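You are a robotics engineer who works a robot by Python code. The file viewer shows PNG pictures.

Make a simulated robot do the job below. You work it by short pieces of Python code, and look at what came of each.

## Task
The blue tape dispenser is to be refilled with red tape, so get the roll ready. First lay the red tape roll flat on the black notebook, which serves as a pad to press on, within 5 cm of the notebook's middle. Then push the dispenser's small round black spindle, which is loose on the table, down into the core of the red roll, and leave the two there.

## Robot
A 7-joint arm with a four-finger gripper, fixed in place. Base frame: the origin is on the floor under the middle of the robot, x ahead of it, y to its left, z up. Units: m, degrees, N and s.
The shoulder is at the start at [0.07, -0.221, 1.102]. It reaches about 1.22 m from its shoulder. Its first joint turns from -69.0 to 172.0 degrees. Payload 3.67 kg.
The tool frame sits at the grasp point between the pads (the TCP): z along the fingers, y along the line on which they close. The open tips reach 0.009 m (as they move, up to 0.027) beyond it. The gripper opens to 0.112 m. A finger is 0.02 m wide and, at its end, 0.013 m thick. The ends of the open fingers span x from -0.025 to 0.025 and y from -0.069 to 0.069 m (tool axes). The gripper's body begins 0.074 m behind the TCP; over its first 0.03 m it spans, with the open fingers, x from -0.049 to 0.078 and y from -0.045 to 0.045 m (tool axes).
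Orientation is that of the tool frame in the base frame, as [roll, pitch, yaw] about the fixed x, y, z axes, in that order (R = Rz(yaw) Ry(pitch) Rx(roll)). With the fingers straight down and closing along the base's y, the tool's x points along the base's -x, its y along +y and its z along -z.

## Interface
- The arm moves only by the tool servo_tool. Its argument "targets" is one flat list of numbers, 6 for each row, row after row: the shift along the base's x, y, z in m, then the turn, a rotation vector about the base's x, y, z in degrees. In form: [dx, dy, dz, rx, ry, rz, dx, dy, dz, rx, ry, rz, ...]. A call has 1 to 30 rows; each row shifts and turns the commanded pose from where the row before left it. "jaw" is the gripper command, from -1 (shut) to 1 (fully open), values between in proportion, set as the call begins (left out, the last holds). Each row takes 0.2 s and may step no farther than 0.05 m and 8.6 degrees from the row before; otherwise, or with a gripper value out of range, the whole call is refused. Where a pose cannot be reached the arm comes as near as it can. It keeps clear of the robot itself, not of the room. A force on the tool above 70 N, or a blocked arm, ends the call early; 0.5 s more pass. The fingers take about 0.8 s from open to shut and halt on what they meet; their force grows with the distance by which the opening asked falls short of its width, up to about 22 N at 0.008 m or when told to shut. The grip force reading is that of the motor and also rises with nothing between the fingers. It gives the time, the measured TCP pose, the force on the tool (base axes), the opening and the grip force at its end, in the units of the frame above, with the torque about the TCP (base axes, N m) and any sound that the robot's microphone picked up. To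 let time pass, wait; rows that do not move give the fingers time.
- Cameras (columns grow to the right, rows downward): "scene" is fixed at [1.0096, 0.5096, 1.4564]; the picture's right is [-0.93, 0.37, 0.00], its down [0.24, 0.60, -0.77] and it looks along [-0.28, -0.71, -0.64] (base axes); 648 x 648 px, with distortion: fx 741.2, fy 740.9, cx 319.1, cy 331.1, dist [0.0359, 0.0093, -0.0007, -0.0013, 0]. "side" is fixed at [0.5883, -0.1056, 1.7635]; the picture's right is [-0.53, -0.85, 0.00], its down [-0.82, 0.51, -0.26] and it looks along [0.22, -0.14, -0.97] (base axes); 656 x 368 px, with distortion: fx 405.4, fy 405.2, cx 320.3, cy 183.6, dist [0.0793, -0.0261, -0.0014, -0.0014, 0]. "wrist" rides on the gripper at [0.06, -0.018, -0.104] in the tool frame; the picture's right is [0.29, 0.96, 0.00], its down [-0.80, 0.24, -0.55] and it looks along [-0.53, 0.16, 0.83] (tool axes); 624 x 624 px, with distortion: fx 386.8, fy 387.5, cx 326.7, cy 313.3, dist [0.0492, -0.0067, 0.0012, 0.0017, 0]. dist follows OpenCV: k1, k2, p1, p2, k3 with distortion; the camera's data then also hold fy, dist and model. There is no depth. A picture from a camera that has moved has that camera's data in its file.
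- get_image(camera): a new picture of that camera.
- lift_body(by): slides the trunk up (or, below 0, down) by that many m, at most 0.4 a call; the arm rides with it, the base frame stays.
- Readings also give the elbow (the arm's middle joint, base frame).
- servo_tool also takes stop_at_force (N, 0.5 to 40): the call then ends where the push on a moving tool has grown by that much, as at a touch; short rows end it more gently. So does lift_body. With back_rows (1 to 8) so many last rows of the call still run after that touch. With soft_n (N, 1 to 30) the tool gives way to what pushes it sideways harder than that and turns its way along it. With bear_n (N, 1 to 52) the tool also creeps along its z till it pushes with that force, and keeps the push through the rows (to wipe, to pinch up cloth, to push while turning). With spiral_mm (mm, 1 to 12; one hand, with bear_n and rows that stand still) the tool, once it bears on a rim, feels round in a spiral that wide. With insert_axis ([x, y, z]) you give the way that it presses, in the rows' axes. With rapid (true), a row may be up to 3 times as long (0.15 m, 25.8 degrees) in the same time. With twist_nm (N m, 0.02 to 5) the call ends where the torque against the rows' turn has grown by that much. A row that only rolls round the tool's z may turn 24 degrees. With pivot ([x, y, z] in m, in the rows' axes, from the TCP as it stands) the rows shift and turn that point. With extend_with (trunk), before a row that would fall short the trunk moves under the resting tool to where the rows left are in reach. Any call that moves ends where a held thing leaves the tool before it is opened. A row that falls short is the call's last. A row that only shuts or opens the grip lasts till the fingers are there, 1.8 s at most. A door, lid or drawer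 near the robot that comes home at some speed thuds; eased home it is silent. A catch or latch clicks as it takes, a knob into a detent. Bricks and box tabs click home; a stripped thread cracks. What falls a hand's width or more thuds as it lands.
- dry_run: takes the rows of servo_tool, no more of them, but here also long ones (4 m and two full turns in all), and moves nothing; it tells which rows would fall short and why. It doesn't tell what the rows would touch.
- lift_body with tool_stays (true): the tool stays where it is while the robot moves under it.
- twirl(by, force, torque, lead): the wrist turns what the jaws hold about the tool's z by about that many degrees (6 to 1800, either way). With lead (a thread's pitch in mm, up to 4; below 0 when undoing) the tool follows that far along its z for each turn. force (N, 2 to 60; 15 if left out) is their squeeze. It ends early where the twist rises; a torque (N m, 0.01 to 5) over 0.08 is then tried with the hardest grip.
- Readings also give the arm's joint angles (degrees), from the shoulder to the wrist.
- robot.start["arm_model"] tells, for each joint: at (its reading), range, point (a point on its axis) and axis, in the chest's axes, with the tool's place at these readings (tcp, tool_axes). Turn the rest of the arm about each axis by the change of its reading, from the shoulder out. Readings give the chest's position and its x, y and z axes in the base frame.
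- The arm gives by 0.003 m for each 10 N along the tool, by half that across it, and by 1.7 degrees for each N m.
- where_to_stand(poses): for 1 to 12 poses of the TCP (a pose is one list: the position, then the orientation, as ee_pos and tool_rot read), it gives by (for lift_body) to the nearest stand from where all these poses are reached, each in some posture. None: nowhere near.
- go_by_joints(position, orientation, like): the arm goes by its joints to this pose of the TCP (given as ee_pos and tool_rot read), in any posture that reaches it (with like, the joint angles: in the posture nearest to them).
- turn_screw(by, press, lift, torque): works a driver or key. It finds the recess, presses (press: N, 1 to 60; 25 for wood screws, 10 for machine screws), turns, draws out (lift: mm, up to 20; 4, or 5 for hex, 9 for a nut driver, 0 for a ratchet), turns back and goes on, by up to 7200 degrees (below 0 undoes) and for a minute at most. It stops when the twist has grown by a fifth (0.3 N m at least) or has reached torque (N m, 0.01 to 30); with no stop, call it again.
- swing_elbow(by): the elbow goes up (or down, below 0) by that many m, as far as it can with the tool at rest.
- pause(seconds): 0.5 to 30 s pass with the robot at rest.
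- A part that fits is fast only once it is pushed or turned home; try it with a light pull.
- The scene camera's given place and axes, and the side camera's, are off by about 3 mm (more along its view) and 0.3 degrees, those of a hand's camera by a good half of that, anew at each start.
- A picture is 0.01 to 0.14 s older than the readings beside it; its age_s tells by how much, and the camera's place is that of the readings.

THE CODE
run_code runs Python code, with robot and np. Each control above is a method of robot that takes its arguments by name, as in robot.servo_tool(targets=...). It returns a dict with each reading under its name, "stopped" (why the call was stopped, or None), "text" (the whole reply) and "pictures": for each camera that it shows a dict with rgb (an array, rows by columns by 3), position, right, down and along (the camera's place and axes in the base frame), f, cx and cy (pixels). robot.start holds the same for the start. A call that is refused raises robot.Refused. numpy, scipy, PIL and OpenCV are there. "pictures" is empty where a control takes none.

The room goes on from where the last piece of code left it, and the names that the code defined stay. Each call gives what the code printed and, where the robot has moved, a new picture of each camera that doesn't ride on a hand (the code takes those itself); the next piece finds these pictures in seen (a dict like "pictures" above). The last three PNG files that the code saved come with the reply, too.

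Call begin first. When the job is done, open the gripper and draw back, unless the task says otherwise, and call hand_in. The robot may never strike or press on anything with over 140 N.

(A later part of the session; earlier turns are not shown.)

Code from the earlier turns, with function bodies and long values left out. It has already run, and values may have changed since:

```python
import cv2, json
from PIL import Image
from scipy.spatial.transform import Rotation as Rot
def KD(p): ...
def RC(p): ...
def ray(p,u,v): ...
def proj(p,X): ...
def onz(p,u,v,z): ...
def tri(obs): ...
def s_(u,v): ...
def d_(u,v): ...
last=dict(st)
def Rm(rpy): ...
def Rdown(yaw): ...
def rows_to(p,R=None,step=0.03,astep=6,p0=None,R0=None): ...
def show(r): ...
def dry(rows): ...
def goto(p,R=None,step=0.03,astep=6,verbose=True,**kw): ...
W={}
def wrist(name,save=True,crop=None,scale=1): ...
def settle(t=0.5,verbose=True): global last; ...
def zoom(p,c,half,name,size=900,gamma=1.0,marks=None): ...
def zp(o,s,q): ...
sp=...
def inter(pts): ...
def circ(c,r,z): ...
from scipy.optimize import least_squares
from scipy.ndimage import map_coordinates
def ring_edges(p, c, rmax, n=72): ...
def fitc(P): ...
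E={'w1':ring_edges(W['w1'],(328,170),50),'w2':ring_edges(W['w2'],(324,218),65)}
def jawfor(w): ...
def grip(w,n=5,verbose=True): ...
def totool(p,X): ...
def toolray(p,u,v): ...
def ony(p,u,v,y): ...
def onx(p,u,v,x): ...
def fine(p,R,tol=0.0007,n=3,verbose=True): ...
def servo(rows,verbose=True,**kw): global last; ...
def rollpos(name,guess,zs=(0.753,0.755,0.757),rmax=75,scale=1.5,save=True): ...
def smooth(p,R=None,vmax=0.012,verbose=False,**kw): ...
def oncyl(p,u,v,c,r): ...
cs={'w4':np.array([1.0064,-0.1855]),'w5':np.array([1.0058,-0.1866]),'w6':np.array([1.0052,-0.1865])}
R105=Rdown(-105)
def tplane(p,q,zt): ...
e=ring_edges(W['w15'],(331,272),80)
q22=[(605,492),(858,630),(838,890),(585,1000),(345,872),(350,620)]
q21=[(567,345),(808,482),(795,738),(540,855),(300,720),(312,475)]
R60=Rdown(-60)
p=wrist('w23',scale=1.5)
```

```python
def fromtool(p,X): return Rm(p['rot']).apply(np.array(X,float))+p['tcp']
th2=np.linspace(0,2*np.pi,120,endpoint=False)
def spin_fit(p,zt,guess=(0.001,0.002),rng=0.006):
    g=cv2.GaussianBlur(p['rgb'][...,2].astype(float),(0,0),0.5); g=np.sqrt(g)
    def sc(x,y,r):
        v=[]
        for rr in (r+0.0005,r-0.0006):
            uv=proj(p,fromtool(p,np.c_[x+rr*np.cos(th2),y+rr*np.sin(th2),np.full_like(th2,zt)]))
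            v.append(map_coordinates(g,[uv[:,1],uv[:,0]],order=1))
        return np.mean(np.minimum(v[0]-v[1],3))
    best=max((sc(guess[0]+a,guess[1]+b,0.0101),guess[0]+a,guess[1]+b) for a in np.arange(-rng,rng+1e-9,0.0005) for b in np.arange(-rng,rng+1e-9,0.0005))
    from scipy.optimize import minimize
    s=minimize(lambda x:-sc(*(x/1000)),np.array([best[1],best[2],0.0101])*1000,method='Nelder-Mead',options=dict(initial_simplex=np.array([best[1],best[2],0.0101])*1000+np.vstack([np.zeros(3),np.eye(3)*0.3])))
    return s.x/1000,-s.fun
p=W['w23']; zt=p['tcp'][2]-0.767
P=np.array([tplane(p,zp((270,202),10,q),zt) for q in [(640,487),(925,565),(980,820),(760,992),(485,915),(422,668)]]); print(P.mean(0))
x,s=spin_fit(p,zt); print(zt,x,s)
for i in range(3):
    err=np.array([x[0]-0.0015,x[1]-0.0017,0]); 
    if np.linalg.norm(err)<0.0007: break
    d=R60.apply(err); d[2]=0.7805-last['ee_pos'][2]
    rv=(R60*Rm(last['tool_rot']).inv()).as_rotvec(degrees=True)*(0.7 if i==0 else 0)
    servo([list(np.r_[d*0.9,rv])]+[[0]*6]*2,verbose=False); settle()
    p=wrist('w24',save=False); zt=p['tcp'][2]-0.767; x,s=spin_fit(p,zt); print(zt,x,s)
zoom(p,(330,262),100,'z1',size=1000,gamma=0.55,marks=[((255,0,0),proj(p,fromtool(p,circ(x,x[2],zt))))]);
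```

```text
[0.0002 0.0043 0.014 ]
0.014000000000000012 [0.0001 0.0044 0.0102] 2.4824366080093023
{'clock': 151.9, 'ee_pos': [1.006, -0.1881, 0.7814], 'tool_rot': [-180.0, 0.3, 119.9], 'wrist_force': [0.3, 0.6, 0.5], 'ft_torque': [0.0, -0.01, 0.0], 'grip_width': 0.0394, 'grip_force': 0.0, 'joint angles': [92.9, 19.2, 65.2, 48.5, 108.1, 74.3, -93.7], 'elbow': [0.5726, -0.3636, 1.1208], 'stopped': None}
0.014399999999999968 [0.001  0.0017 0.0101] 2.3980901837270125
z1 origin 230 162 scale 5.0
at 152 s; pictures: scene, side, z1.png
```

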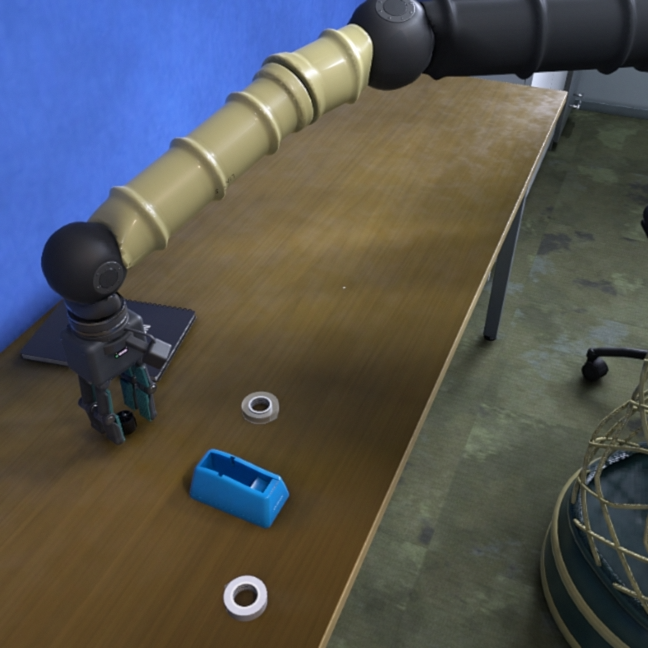

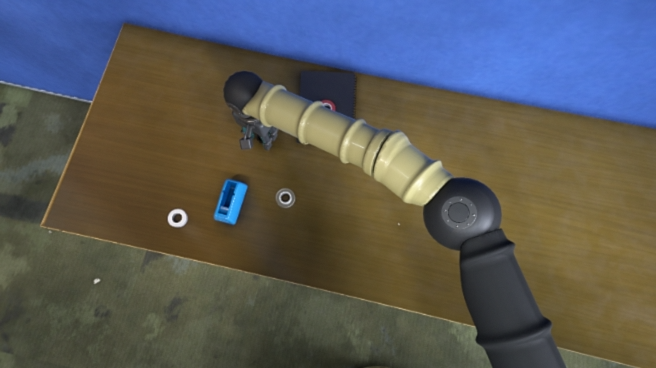

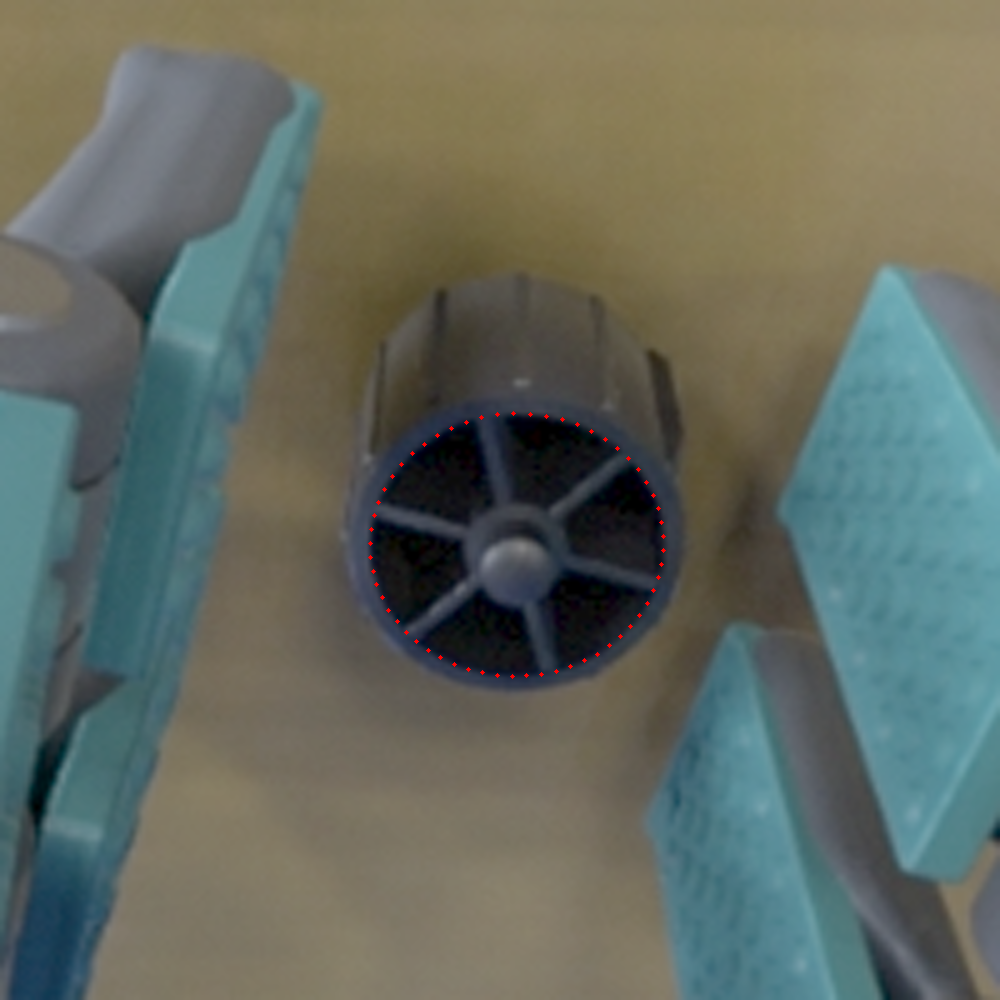

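```python
servo([[0,0,-0.0012,0,0,0]]+[[0]*6]*2,verbose=False)
grip(0.030,n=3); grip(0.012,n=7); settle(1.0)
zg=last['ee_pos'][2]
p=wrist('w25',save=False); zts=zg-0.767; print(zts,spin_fit(p,zts))
servo([[0,0,0.002,0,0,0]]*3,verbose=False); settle(4.0)
p=wrist('w26',save=False); print(spin_fit(p,zts))
a=zoom(W['w25'],(330,262),80,None,size=900,gamma=.55);b=zoom(W['w26'],(330,262),80,None,size=900,gamma=.55)
Image.fromarray(np.hstack([a,b])).save('z1.png')
```

```text
{'clock': 153.6, 'ee_pos': [1.0068, -0.1889, 0.779], 'tool_rot': [-180.0, 0.3, 119.9], 'wrist_force': [0.4, 0.8, -0.7], 'ft_torque': [0.03, 0.02, 0.0], 'grip_width': 0.0297, 'grip_force': 0.0, 'joint angles': [92.7, 19.1, 65.2, 48.2, 108.1, 74.2, -93.8], 'elbow': [0.5733, -0.3621, 1.1189], 'stopped': None}
{'clock': 155.4, 'ee_pos': [1.0067, -0.1884, 0.7791], 'tool_rot': [-180.0, 0.2, 119.9], 'wrist_force': [0.1, -0.3, -0.1], 'ft_torque': [0.02, -0.03, 0.03], 'grip_width': 0.0233, 'grip_force': 21.9, 'joint angles': [92.7, 19.1, 65.3, 48.2, 108.2, 74.2, -93.8], 'elbow': [0.5733, -0.3621, 1.1189], 'stopped': None}
{'clock': 156.4, 'ee_pos': [1.0067, -0.1884, 0.7791], 'tool_rot': [-180.0, 0.2, 119.9], 'wrist_force': [0.1, -0.5, 0.5], 'ft_torque': [-0.02, 0.0, -0.02], 'grip_width': 0.0233, 'grip_force': 22.0, 'joint angles': [92.7, 19.1, 65.3, 48.2, 108.2, 74.2, -93.8], 'elbow': [0.5733, -0.3621, 1.1189], 'stopped': None}
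0.0121 (array([0.0007, 0.001 , 0.0099]), np.float64(2.2809281442422265))
{'clock': 161.5, 'ee_pos': [1.0066, -0.1887, 0.7856], 'tool_rot': [-180.0, 0.2, 119.9], 'wrist_force': [0.4, -0.1, 0.6], 'ft_torque': [-0.02, -0.04, 0.0], 'grip_width': 0.0233, 'grip_force': 22.0, 'joint angles': [93.1, 19.3, 65.3, 48.6, 108.2, 74.5, -93.7], 'elbow': [0.5721, -0.3637, 1.1243], 'stopped': None}
(array([0.0004, 0.0002, 0.0098]), np.float64(2.2582306626982986))
at 162 s; pictures: scene, side, z1.png
```

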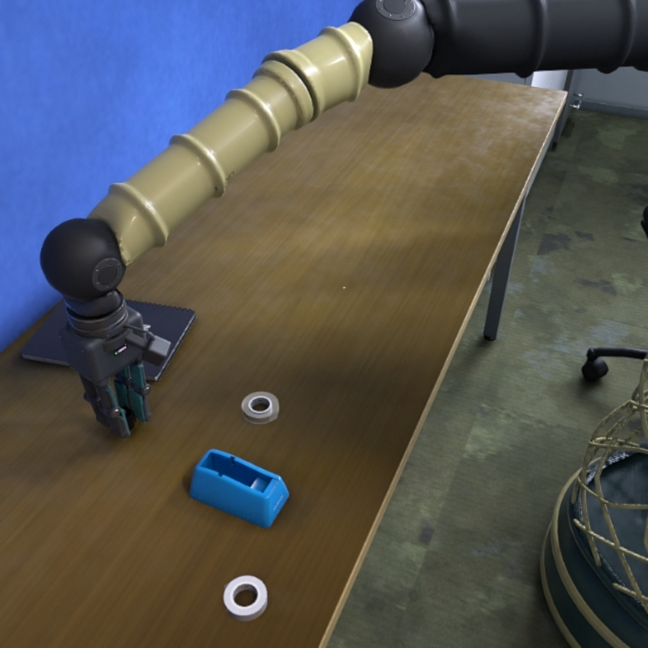

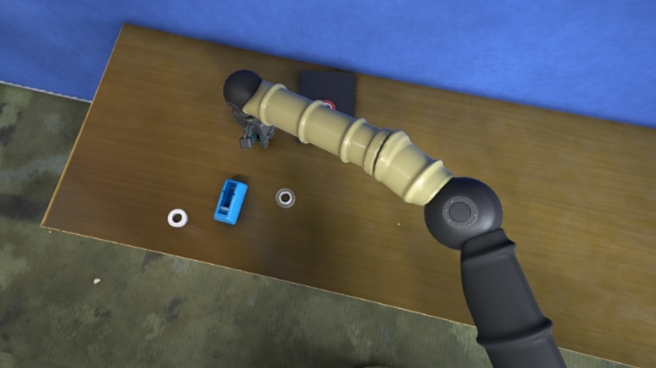

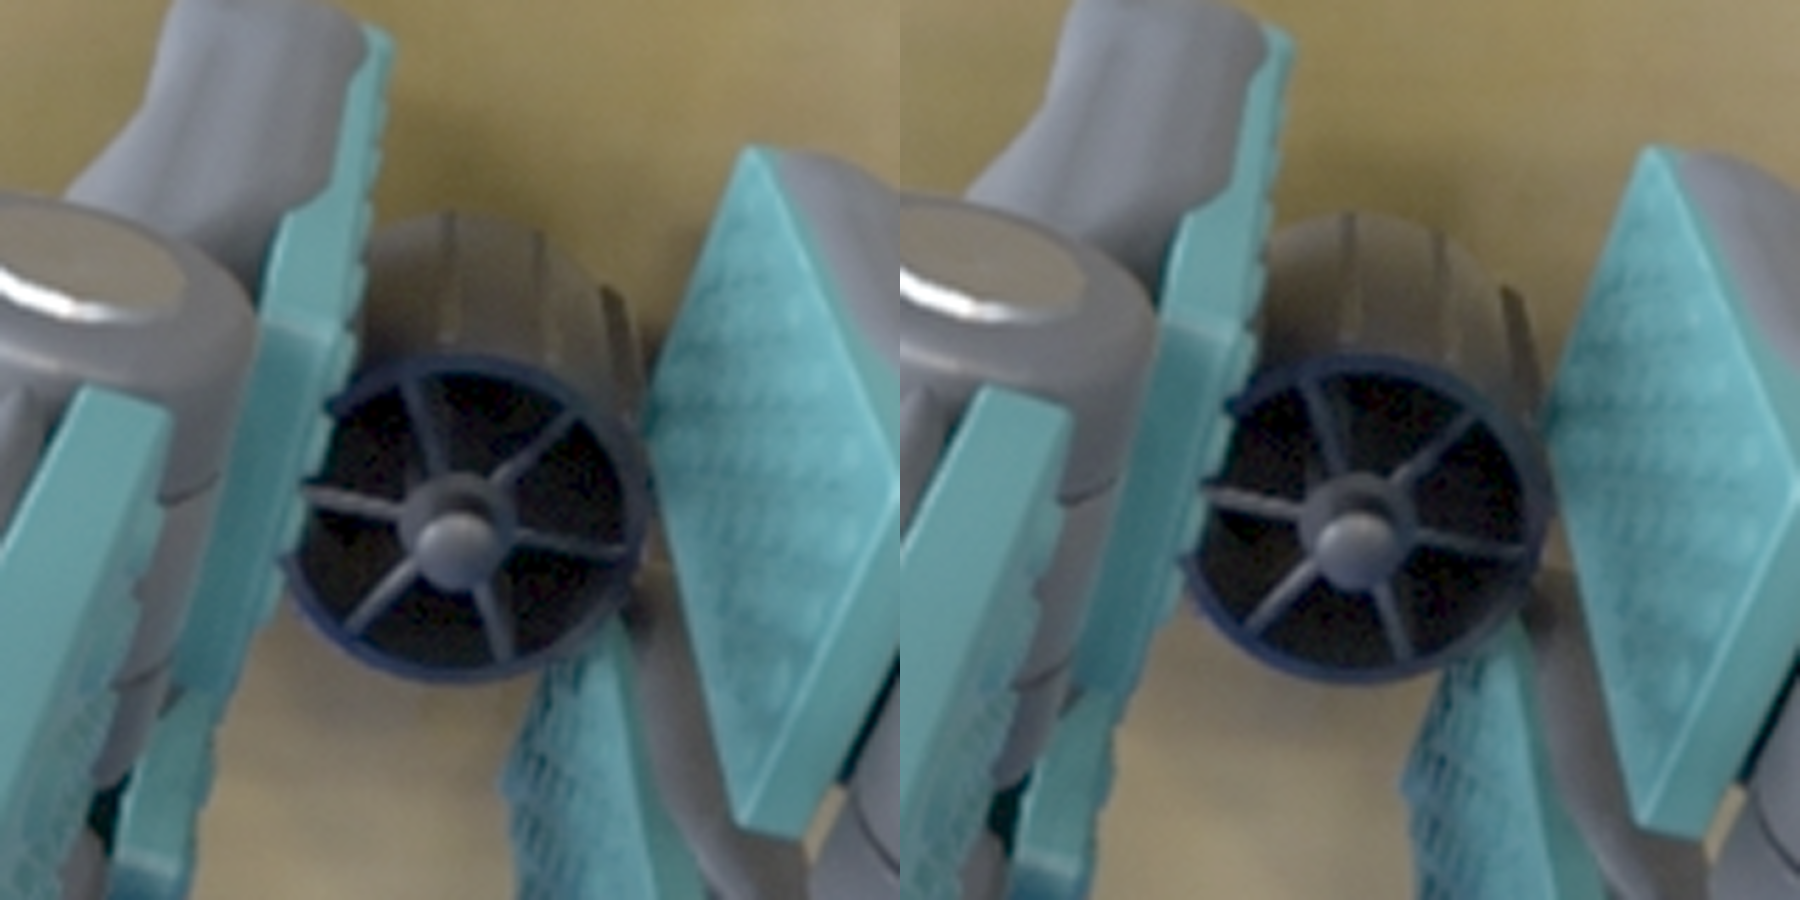

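```python
for tgt in [(1.0066,-0.1887,0.815),(0.9842,-0.3738,0.815)]:
    r=smooth(tgt,R60,vmax=0.010); show(r)
    if r['stopped'] or r['grip_width']<0.021: break
settle()
p=wrist('w27',scale=1.5); zoom(p,(330,250),90,'z1',size=1080,gamma=.6);
```

```text
{'clock': 163.1, 'ee_pos': [1.0065, -0.1884, 0.8146], 'tool_rot': [-180.0, 0.2, 119.9], 'wrist_force': [-0.8, 0.6, -0.1], 'ft_torque': [0.02, -0.03, -0.04], 'grip_width': 0.0233, 'grip_force': 21.5, 'joint angles': [95.0, 19.7, 65.7, 49.5, 108.5, 76.1, -93.3], 'elbow': [0.5667, -0.3664, 1.1344], 'stopped': None}
{'clock': 169.3, 'ee_pos': [0.9837, -0.3756, 0.8152], 'tool_rot': [-179.8, -0.3, 119.8], 'wrist_force': [-0.1, -0.5, -0.3], 'ft_torque': [0.01, -0.04, -0.02], 'grip_width': 0.0233, 'grip_force': 21.7, 'joint angles': [95.7, 32.6, 65.2, 52.2, 107.7, 76.4, -103.5], 'elbow': [0.5272, -0.4758, 1.1404], 'stopped': None}
{'clock': 169.8, 'ee_pos': [0.9836, -0.3756, 0.815], 'tool_rot': [-179.8, -0.3, 119.8], 'wrist_force': [0.0, 0.2, 0.5], 'ft_torque': [0.02, -0.03, -0.02], 'grip_width': 0.0233, 'grip_force': 22.0, 'joint angles': [95.7, 32.6, 65.2, 52.3, 107.7, 76.3, -103.5], 'elbow': [0.5272, -0.4758, 1.1404], 'stopped': None}
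z1 origin 240 160 scale 6.0
at 170 s; pictures: scene, side, w27.png, z1.png
```

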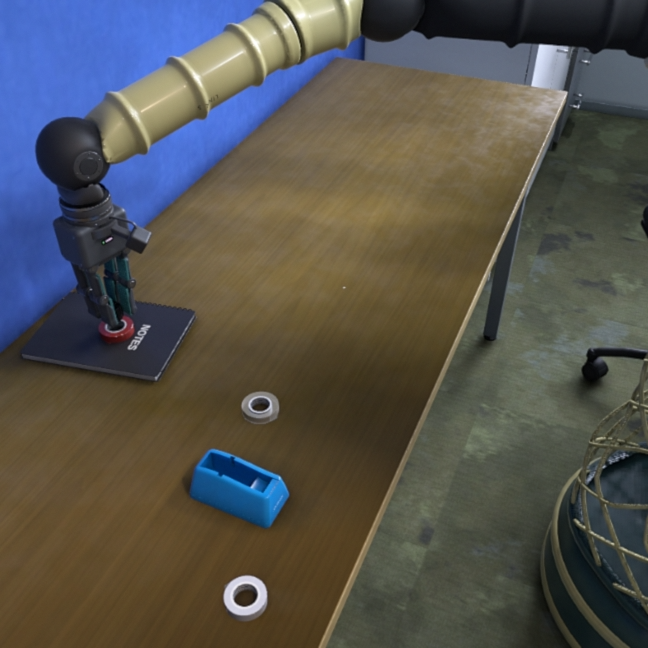

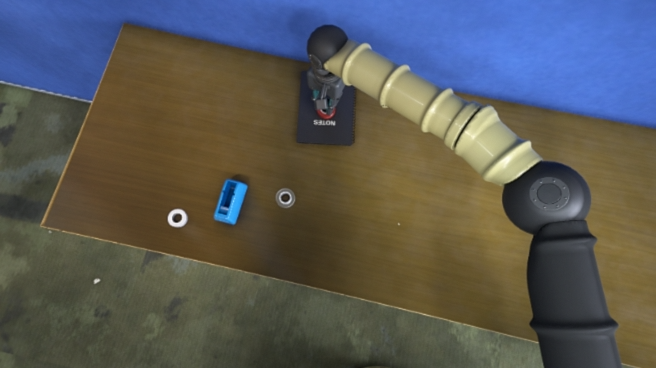

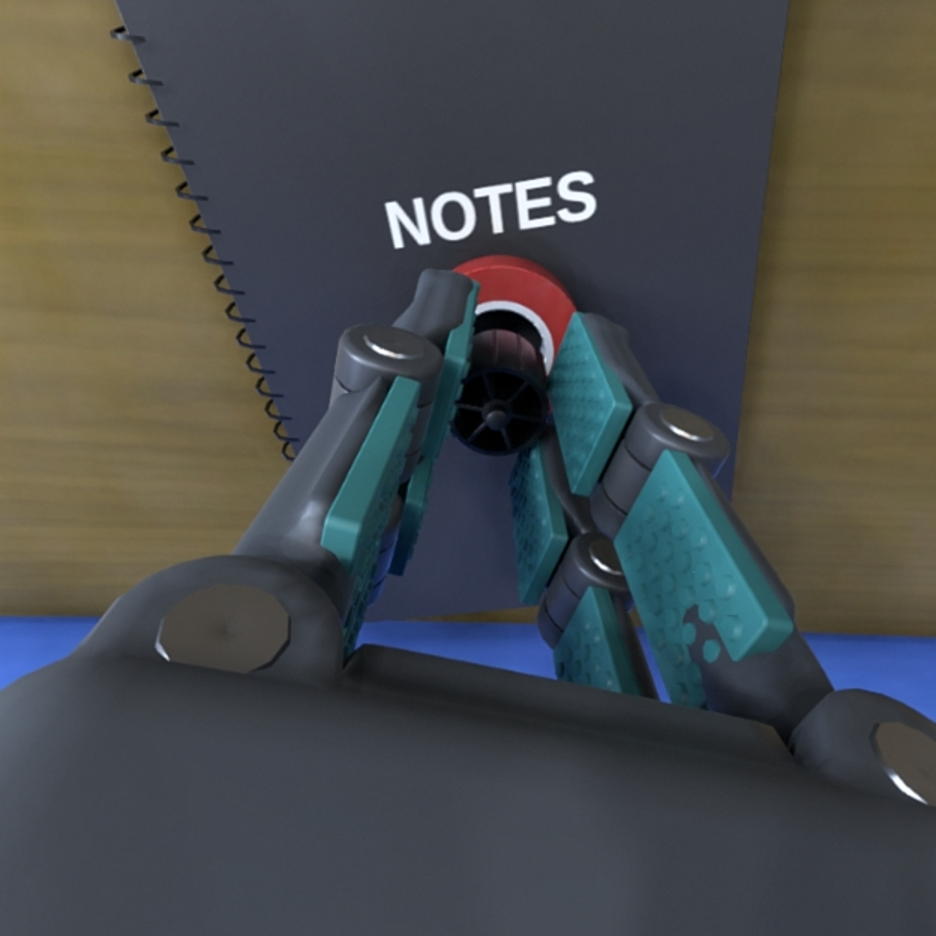

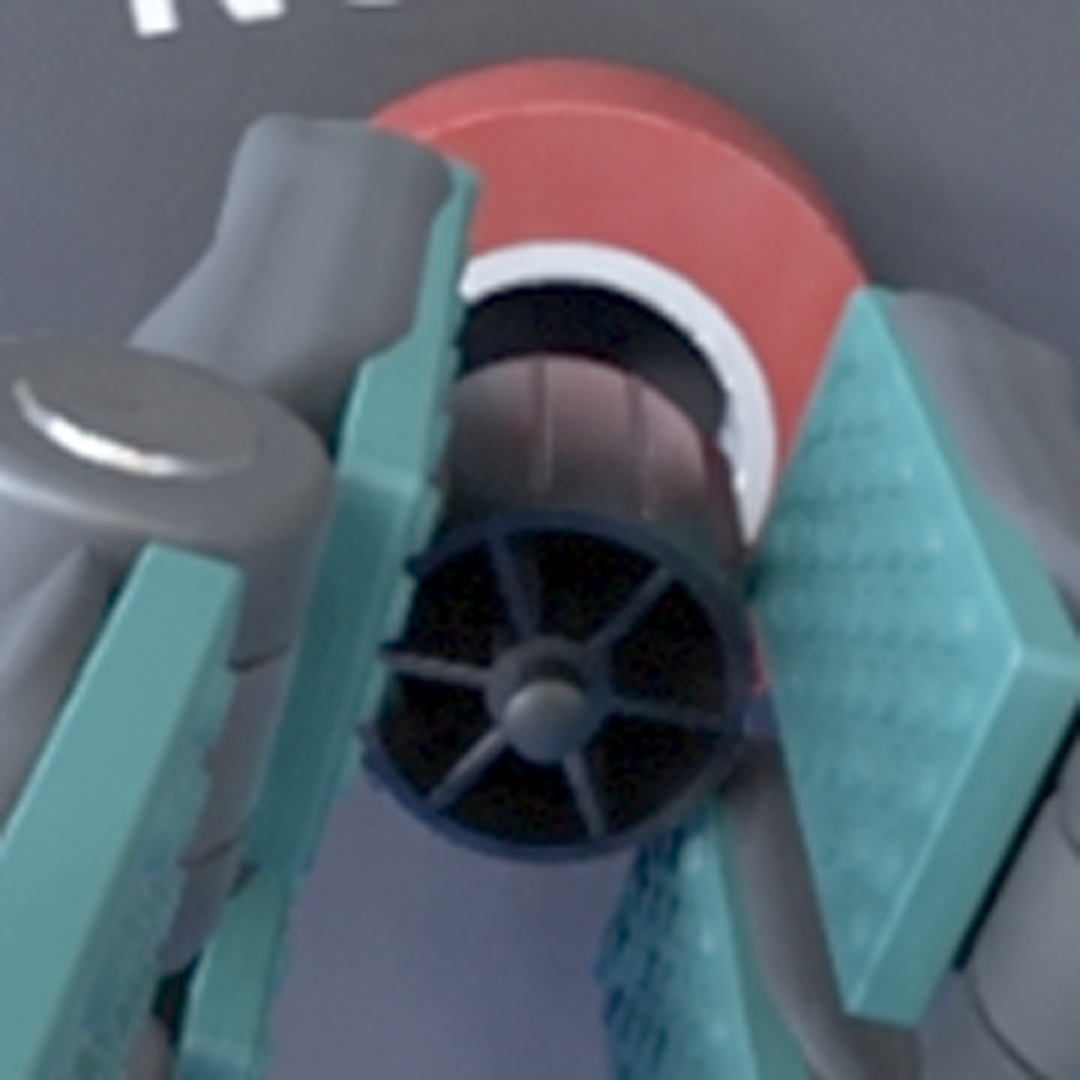

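```python
ks=[k for k in W if k not in ('w1','w2','w3','w4')]
cp=np.array([totool(W[k],W[k]['position']) for k in ks]); print(cp.mean(0),cp.std(0))
cR=Rot.concatenate([Rm(W[k]['rot']).inv()*Rot.from_matrix(RC(W[k]).T) for k in ks]).mean().as_matrix()
def T(p):
    q=dict(p); q['position']=cp.mean(0); q['right'],q['down'],q['along']=cR.T; q['tcp']=np.zeros(3); q['rot']=np.zeros(3); return q
def ring_fit(p,zt,guess,a0=-20,a1=75,rng=0.005,r=0.0149):
    # outer edge of the white core (white inside, red outside), partial arc; angles about tool z from +x to +y
    q=T(p); G=q['rgb'][...,1].astype(float); pts=[]
    c=np.array(guess,float)
    for it in range(3):
        pts=[]
        for a in np.radians(np.linspace(a0,a1,40)):
            rr=np.arange(r-0.0045,r+0.0045,0.00004)
            X=np.c_[c[0]+rr*np.cos(a),c[1]+rr*np.sin(a),np.full_like(rr,zt)]
            uv=proj(q,X); g=map_coordinates(G,[uv[:,1],uv[:,0]],order=1)
            i=np.argmax(g); lo=g[min(i+70,len(g)-1)]; t=(g[i]+lo)/2; j=i
            while j<len(g)-1 and g[j]>t: j+=1
            if g[i]-lo>30: pts.append(X[j])
        P=np.array(pts)
        s=least_squares(lambda x:np.hypot(P[:,0]-x[0],P[:,1]-x[1])-r,c,loss='soft_l1',f_scale=0.0001); c=s.x
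    return c,float(np.median(np.abs(s.fun))),len(P)
for k in ['w24','w25','w26','w27']:
    for zt in [0.012,0.014]: print(k,zt,spin_fit(T(W[k]),zt,rng=0.003))
for k in ['w18','w19','w20']:
    q=T(W[k]); zt=W[k]['tcp'][2]-0.769
    print(k,zt,[fitc(np.array([onz(q,*e_,zt) for e_ in ee]))[0] for ee in E[k][:2]])
p=W['w27']; zt=p['tcp'][2]-0.769
c,res,n=ring_fit(p,zt,(0.002,0.003),a0=-10,a1=80); print(zt,c,res,n)
q=T(p); xs,_=spin_fit(q,0.0135,rng=0.003)
zoom(p,(330,250),70,'z1',size=1120,gamma=.6,marks=[((0,255,0),proj(q,circ(c,0.0149,zt))),((0,255,255),proj(q,circ(c,0.0124,zt))),((255,0,0),proj(q,circ(xs,0.0101,0.0135))),((255,255,0),proj(q,circ(xs,0.0116,0.0135+0.021)))]);
```

```text
[ 0.0597 -0.018  -0.1044] [0.0008 0.0007 0.0007]
w24 0.012 (array([0.0023, 0.0015, 0.0099]), np.float64(2.408558238212001))
w24 0.014 (array([0.0013, 0.0018, 0.0101]), np.float64(2.400602514551224))
w25 0.012 (array([0.0008, 0.0015, 0.0099]), np.float64(2.2773932158867525))
w25 0.014 (array([-0.0002,  0.0018,  0.0101]), np.float64(2.2627152800323125))
w26 0.012 (array([0.0008, 0.0014, 0.0099]), np.float64(2.2526779945303987))
w26 0.014 (array([-0.0002,  0.0018,  0.0101]), np.float64(2.2377433518209062))
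w27 0.012 (array([0.0008, 0.0015, 0.0099]), np.float64(2.3790514121062385))
w27 0.014 (array([-0.0002,  0.0018,  0.0101]), np.float64(2.36620158031481))
w18 0.01090000000000002 [array([0.0012, 0.0002, 0.0123]), array([0.0011, 0.0003, 0.0146])]
w19 0.05669999999999997 [array([0.0002, 0.0005, 0.0125]), array([0.0002, 0.0007, 0.0149])]
w20 0.06030000000000002 [array([0.0006, 0.0016, 0.0124]), array([0.0005, 0.0018, 0.0149])]
0.04599999999999993 [0.001  0.0021] 1.93869021782693e-05 40
z1 origin 260 180 scale 8.0
at 170 s; pictures: z1.png
```

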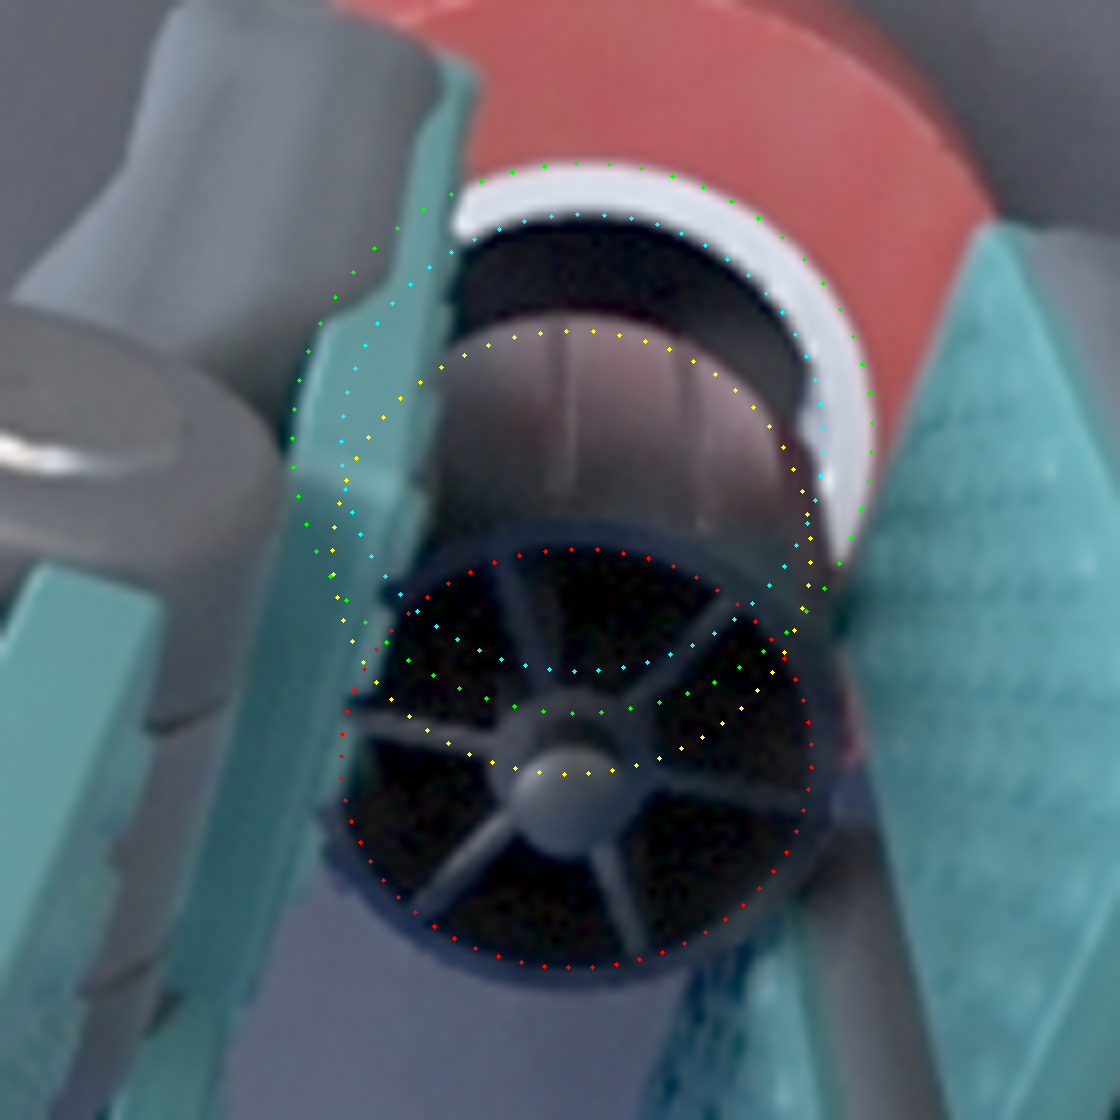

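```python
def align(name,show_=True):
    p=wrist(name,save=False); zt=p['tcp'][2]-0.769; q=T(p)
    c,res,n=ring_fit(p,zt,(0.001,0.002),a0=-10,a1=60); xs,_=spin_fit(q,0.0135,rng=0.003)
    print(name,'z',p['tcp'][2],'ring',c,round(res,5),n,'spindle',xs)
    if show_: zoom(p,(330,255),70,name,size=1120,gamma=.6,marks=[((0,255,0),proj(q,circ(c,0.0149,zt))[::2]),((0,255,255),proj(q,circ(c,0.0124,zt))[::2]),((255,0,0),proj(q,circ(xs,0.0101,0.0135))[::2])])
    return c,xs
d=R60.apply([0.0005,0.0004,0])
servo([[d[0]/4,d[1]/4,-0.0018,0,0,0]]*4+[[0]*6]*2,verbose=False,stop_at_force=3.5); settle()
align('a1');
```

```text
{'clock': 171.7, 'ee_pos': [0.9831, -0.373, 0.8091], 'tool_rot': [-179.8, -0.3, 119.8], 'wrist_force': [-0.2, -0.2, -0.8], 'ft_torque': [0.0, -0.03, 0.0], 'grip_width': 0.0233, 'grip_force': 21.6, 'joint angles': [95.3, 32.4, 65.1, 52.2, 107.7, 75.9, -103.4], 'elbow': [0.5266, -0.4701, 1.1394], 'stopped': None}
a1 z 0.8091 ring [-0.0005  0.0016] 2e-05 40 spindle [-0.      0.0018  0.0101]
a1 origin 260 185 scale 8.0
at 172 s; pictures: scene, side, a1.png
```

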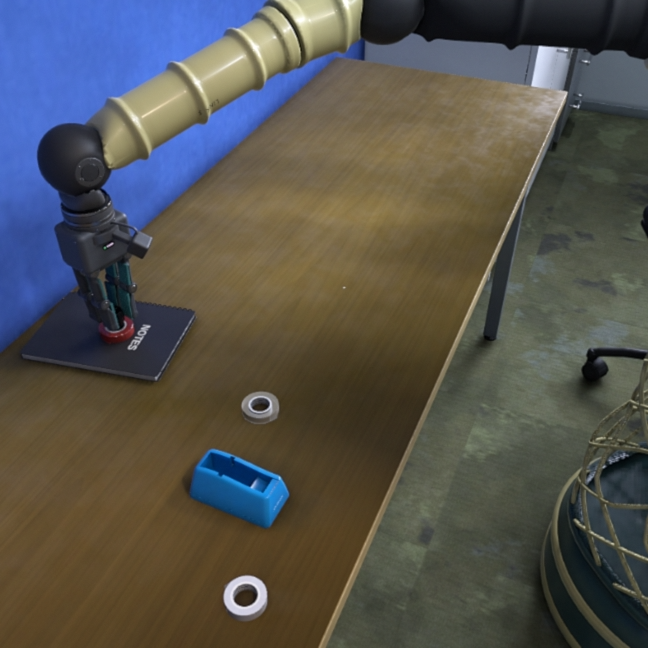

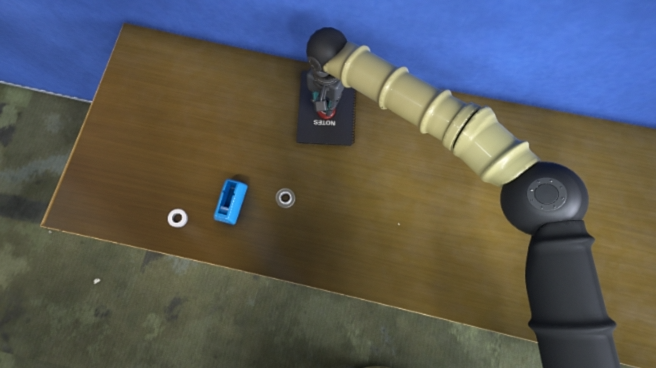

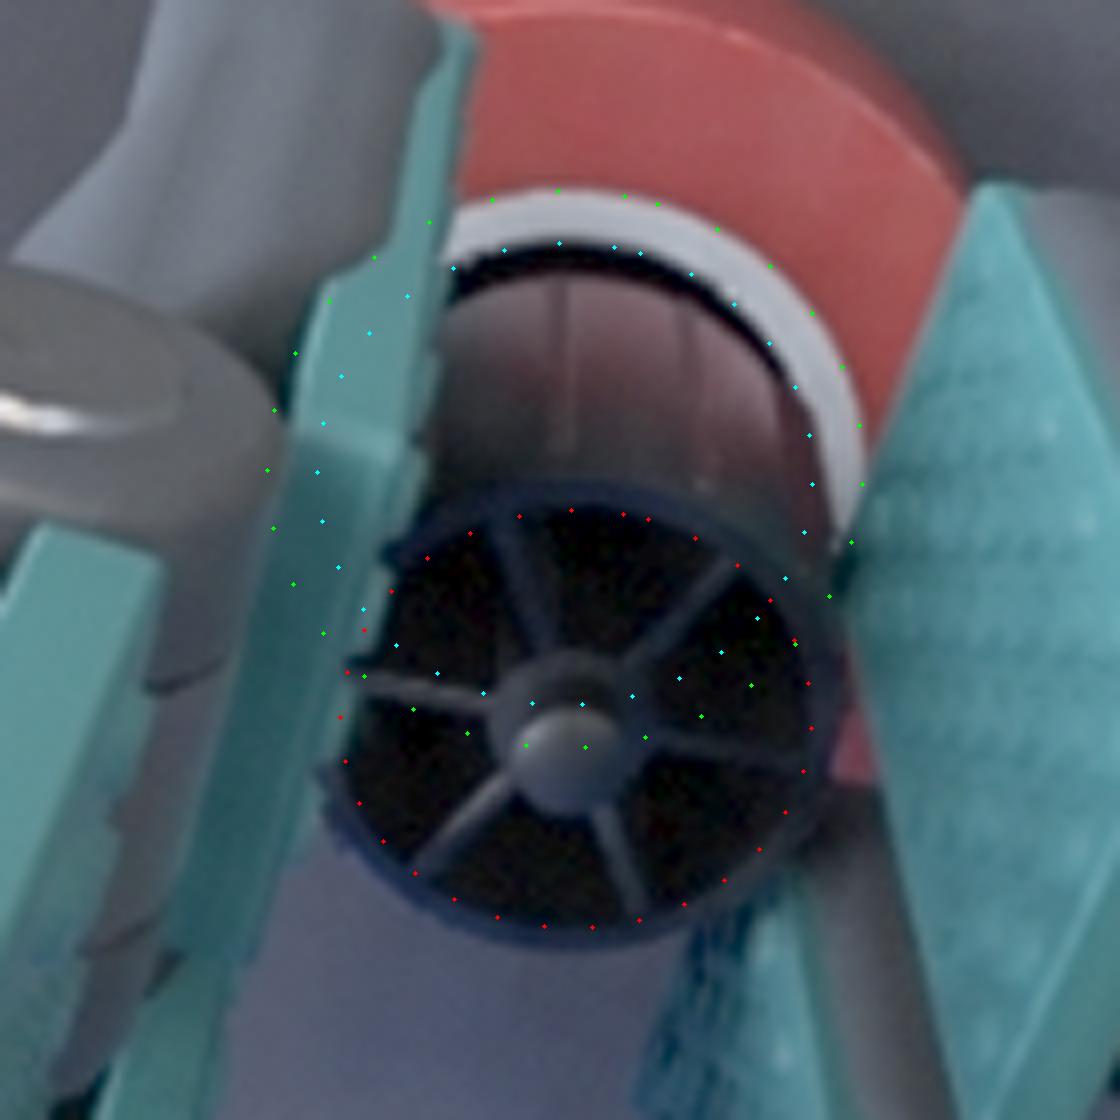

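```python
d=R60.apply([-0.0004,-0.0001,0])
r=servo([[d[0],d[1],-0.0005,0,0,0]]+[[0,0,-0.0007,0,0,0]]*24,stop_at_force=4.5); print(robot.pause(seconds=1.0)['text']); settle(0.5,False)
align('a2');
```

```text
clock: 175.4
ee_pos: [0.9833, -0.3747, 0.7995]
tool_rot: [-179.8, -0.3, 119.8]
wrist_force: [-0.6, -1.0, -1.4]
ft_torque: [0.01, -0.02, 0.02]
grip_width: 0.022
grip_force: 21.3
joint angles: [94.7, 32.3, 65.1, 51.7, 107.6, 75.5, -103.7]
elbow: [0.5251, -0.4724, 1.1349]
joints allow a turn about the tool's z of: [280.0, -70.0]
trunk travel left (down, up): [-0.56, 0.28]
chest position: [0.0004, -0.0008, 1.1115]
chest axes: [[1.0, 0.0, -0.0005], [0.0, 1.0, 0.0006], [0.0005, -0.0006, 1.0]]
stopped in row 16: the force on the tool changed by as much as was asked; the commanded pose now lies on the row's line, as far along as the tool got
clock: 176.4
ee_pos: [0.9832, -0.3747, 0.7997]
tool_rot: [-179.8, -0.3, 119.8]
wrist_force: [0.3, 0.1, -0.6]
mean force: [-0.04, -0.1, -0.16]
ft_torque: [0.0, 0.02, 0.0]
grip_width: 0.022
grip_force: 20.8
joint angles: [94.7, 32.3, 65.1, 51.7, 107.6, 75.5, -103.7]
elbow: [0.5251, -0.4724, 1.1349]
trunk travel left (down, up): [-0.56, 0.28]
chest position: [0.0003, -0.0008, 1.1115]
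chest axes: [[1.0, 0.0, -0.0004], [0.0, 1.0, 0.0006], [0.0004, -0.0006, 1.0]]
a2 z 0.7997 ring [0.0016 0.0011] 2e-05 32 spindle [-0.0013  0.0019  0.0099]
a2 origin 260 185 scale 8.0
at 177 s; pictures: scene, side, a2.png
```

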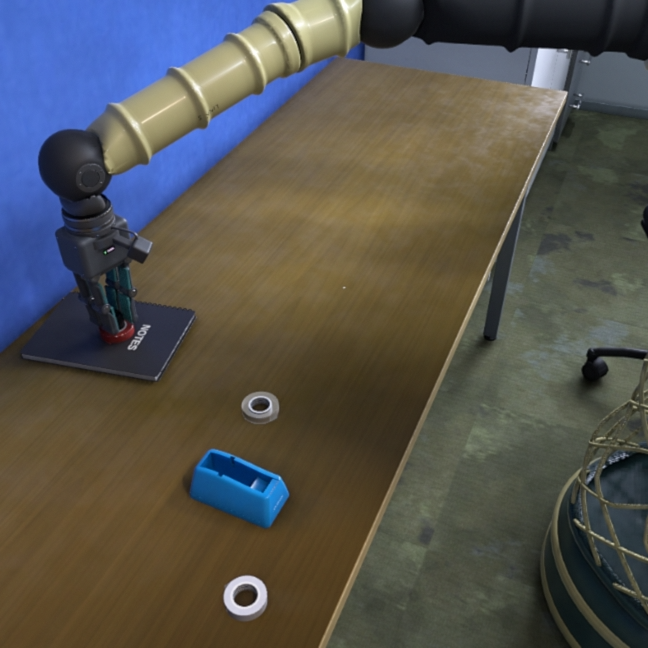

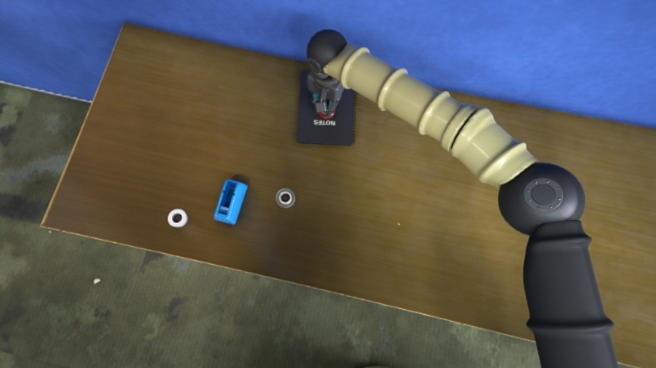

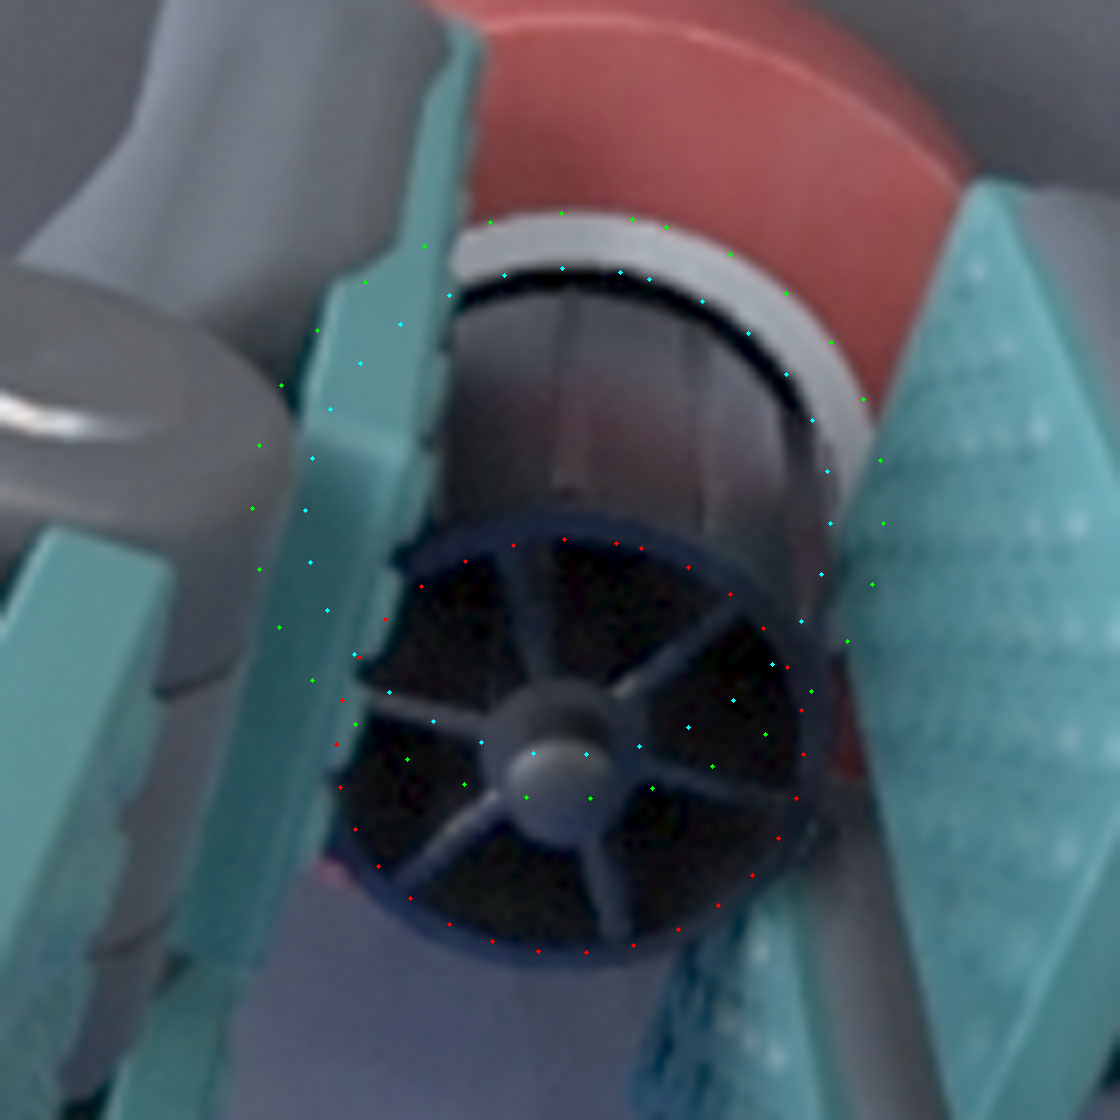

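```python
a=zoom(W['a1'],(330,250),60,None,size=960,gamma=.5);b=zoom(W['a2'],(330,250),60,None,size=960,gamma=.5)
Image.fromarray(np.hstack([a,b])).save('z1.png')
zoom(seen['scene'],(117,322),36,'z2',size=1008,gamma=.6)
wrist('a2b',scale=1.5);
```

```text
z2 origin 81 286 scale 14.0
at 177 s; pictures: z1.png, z2.png, a2b.png
```

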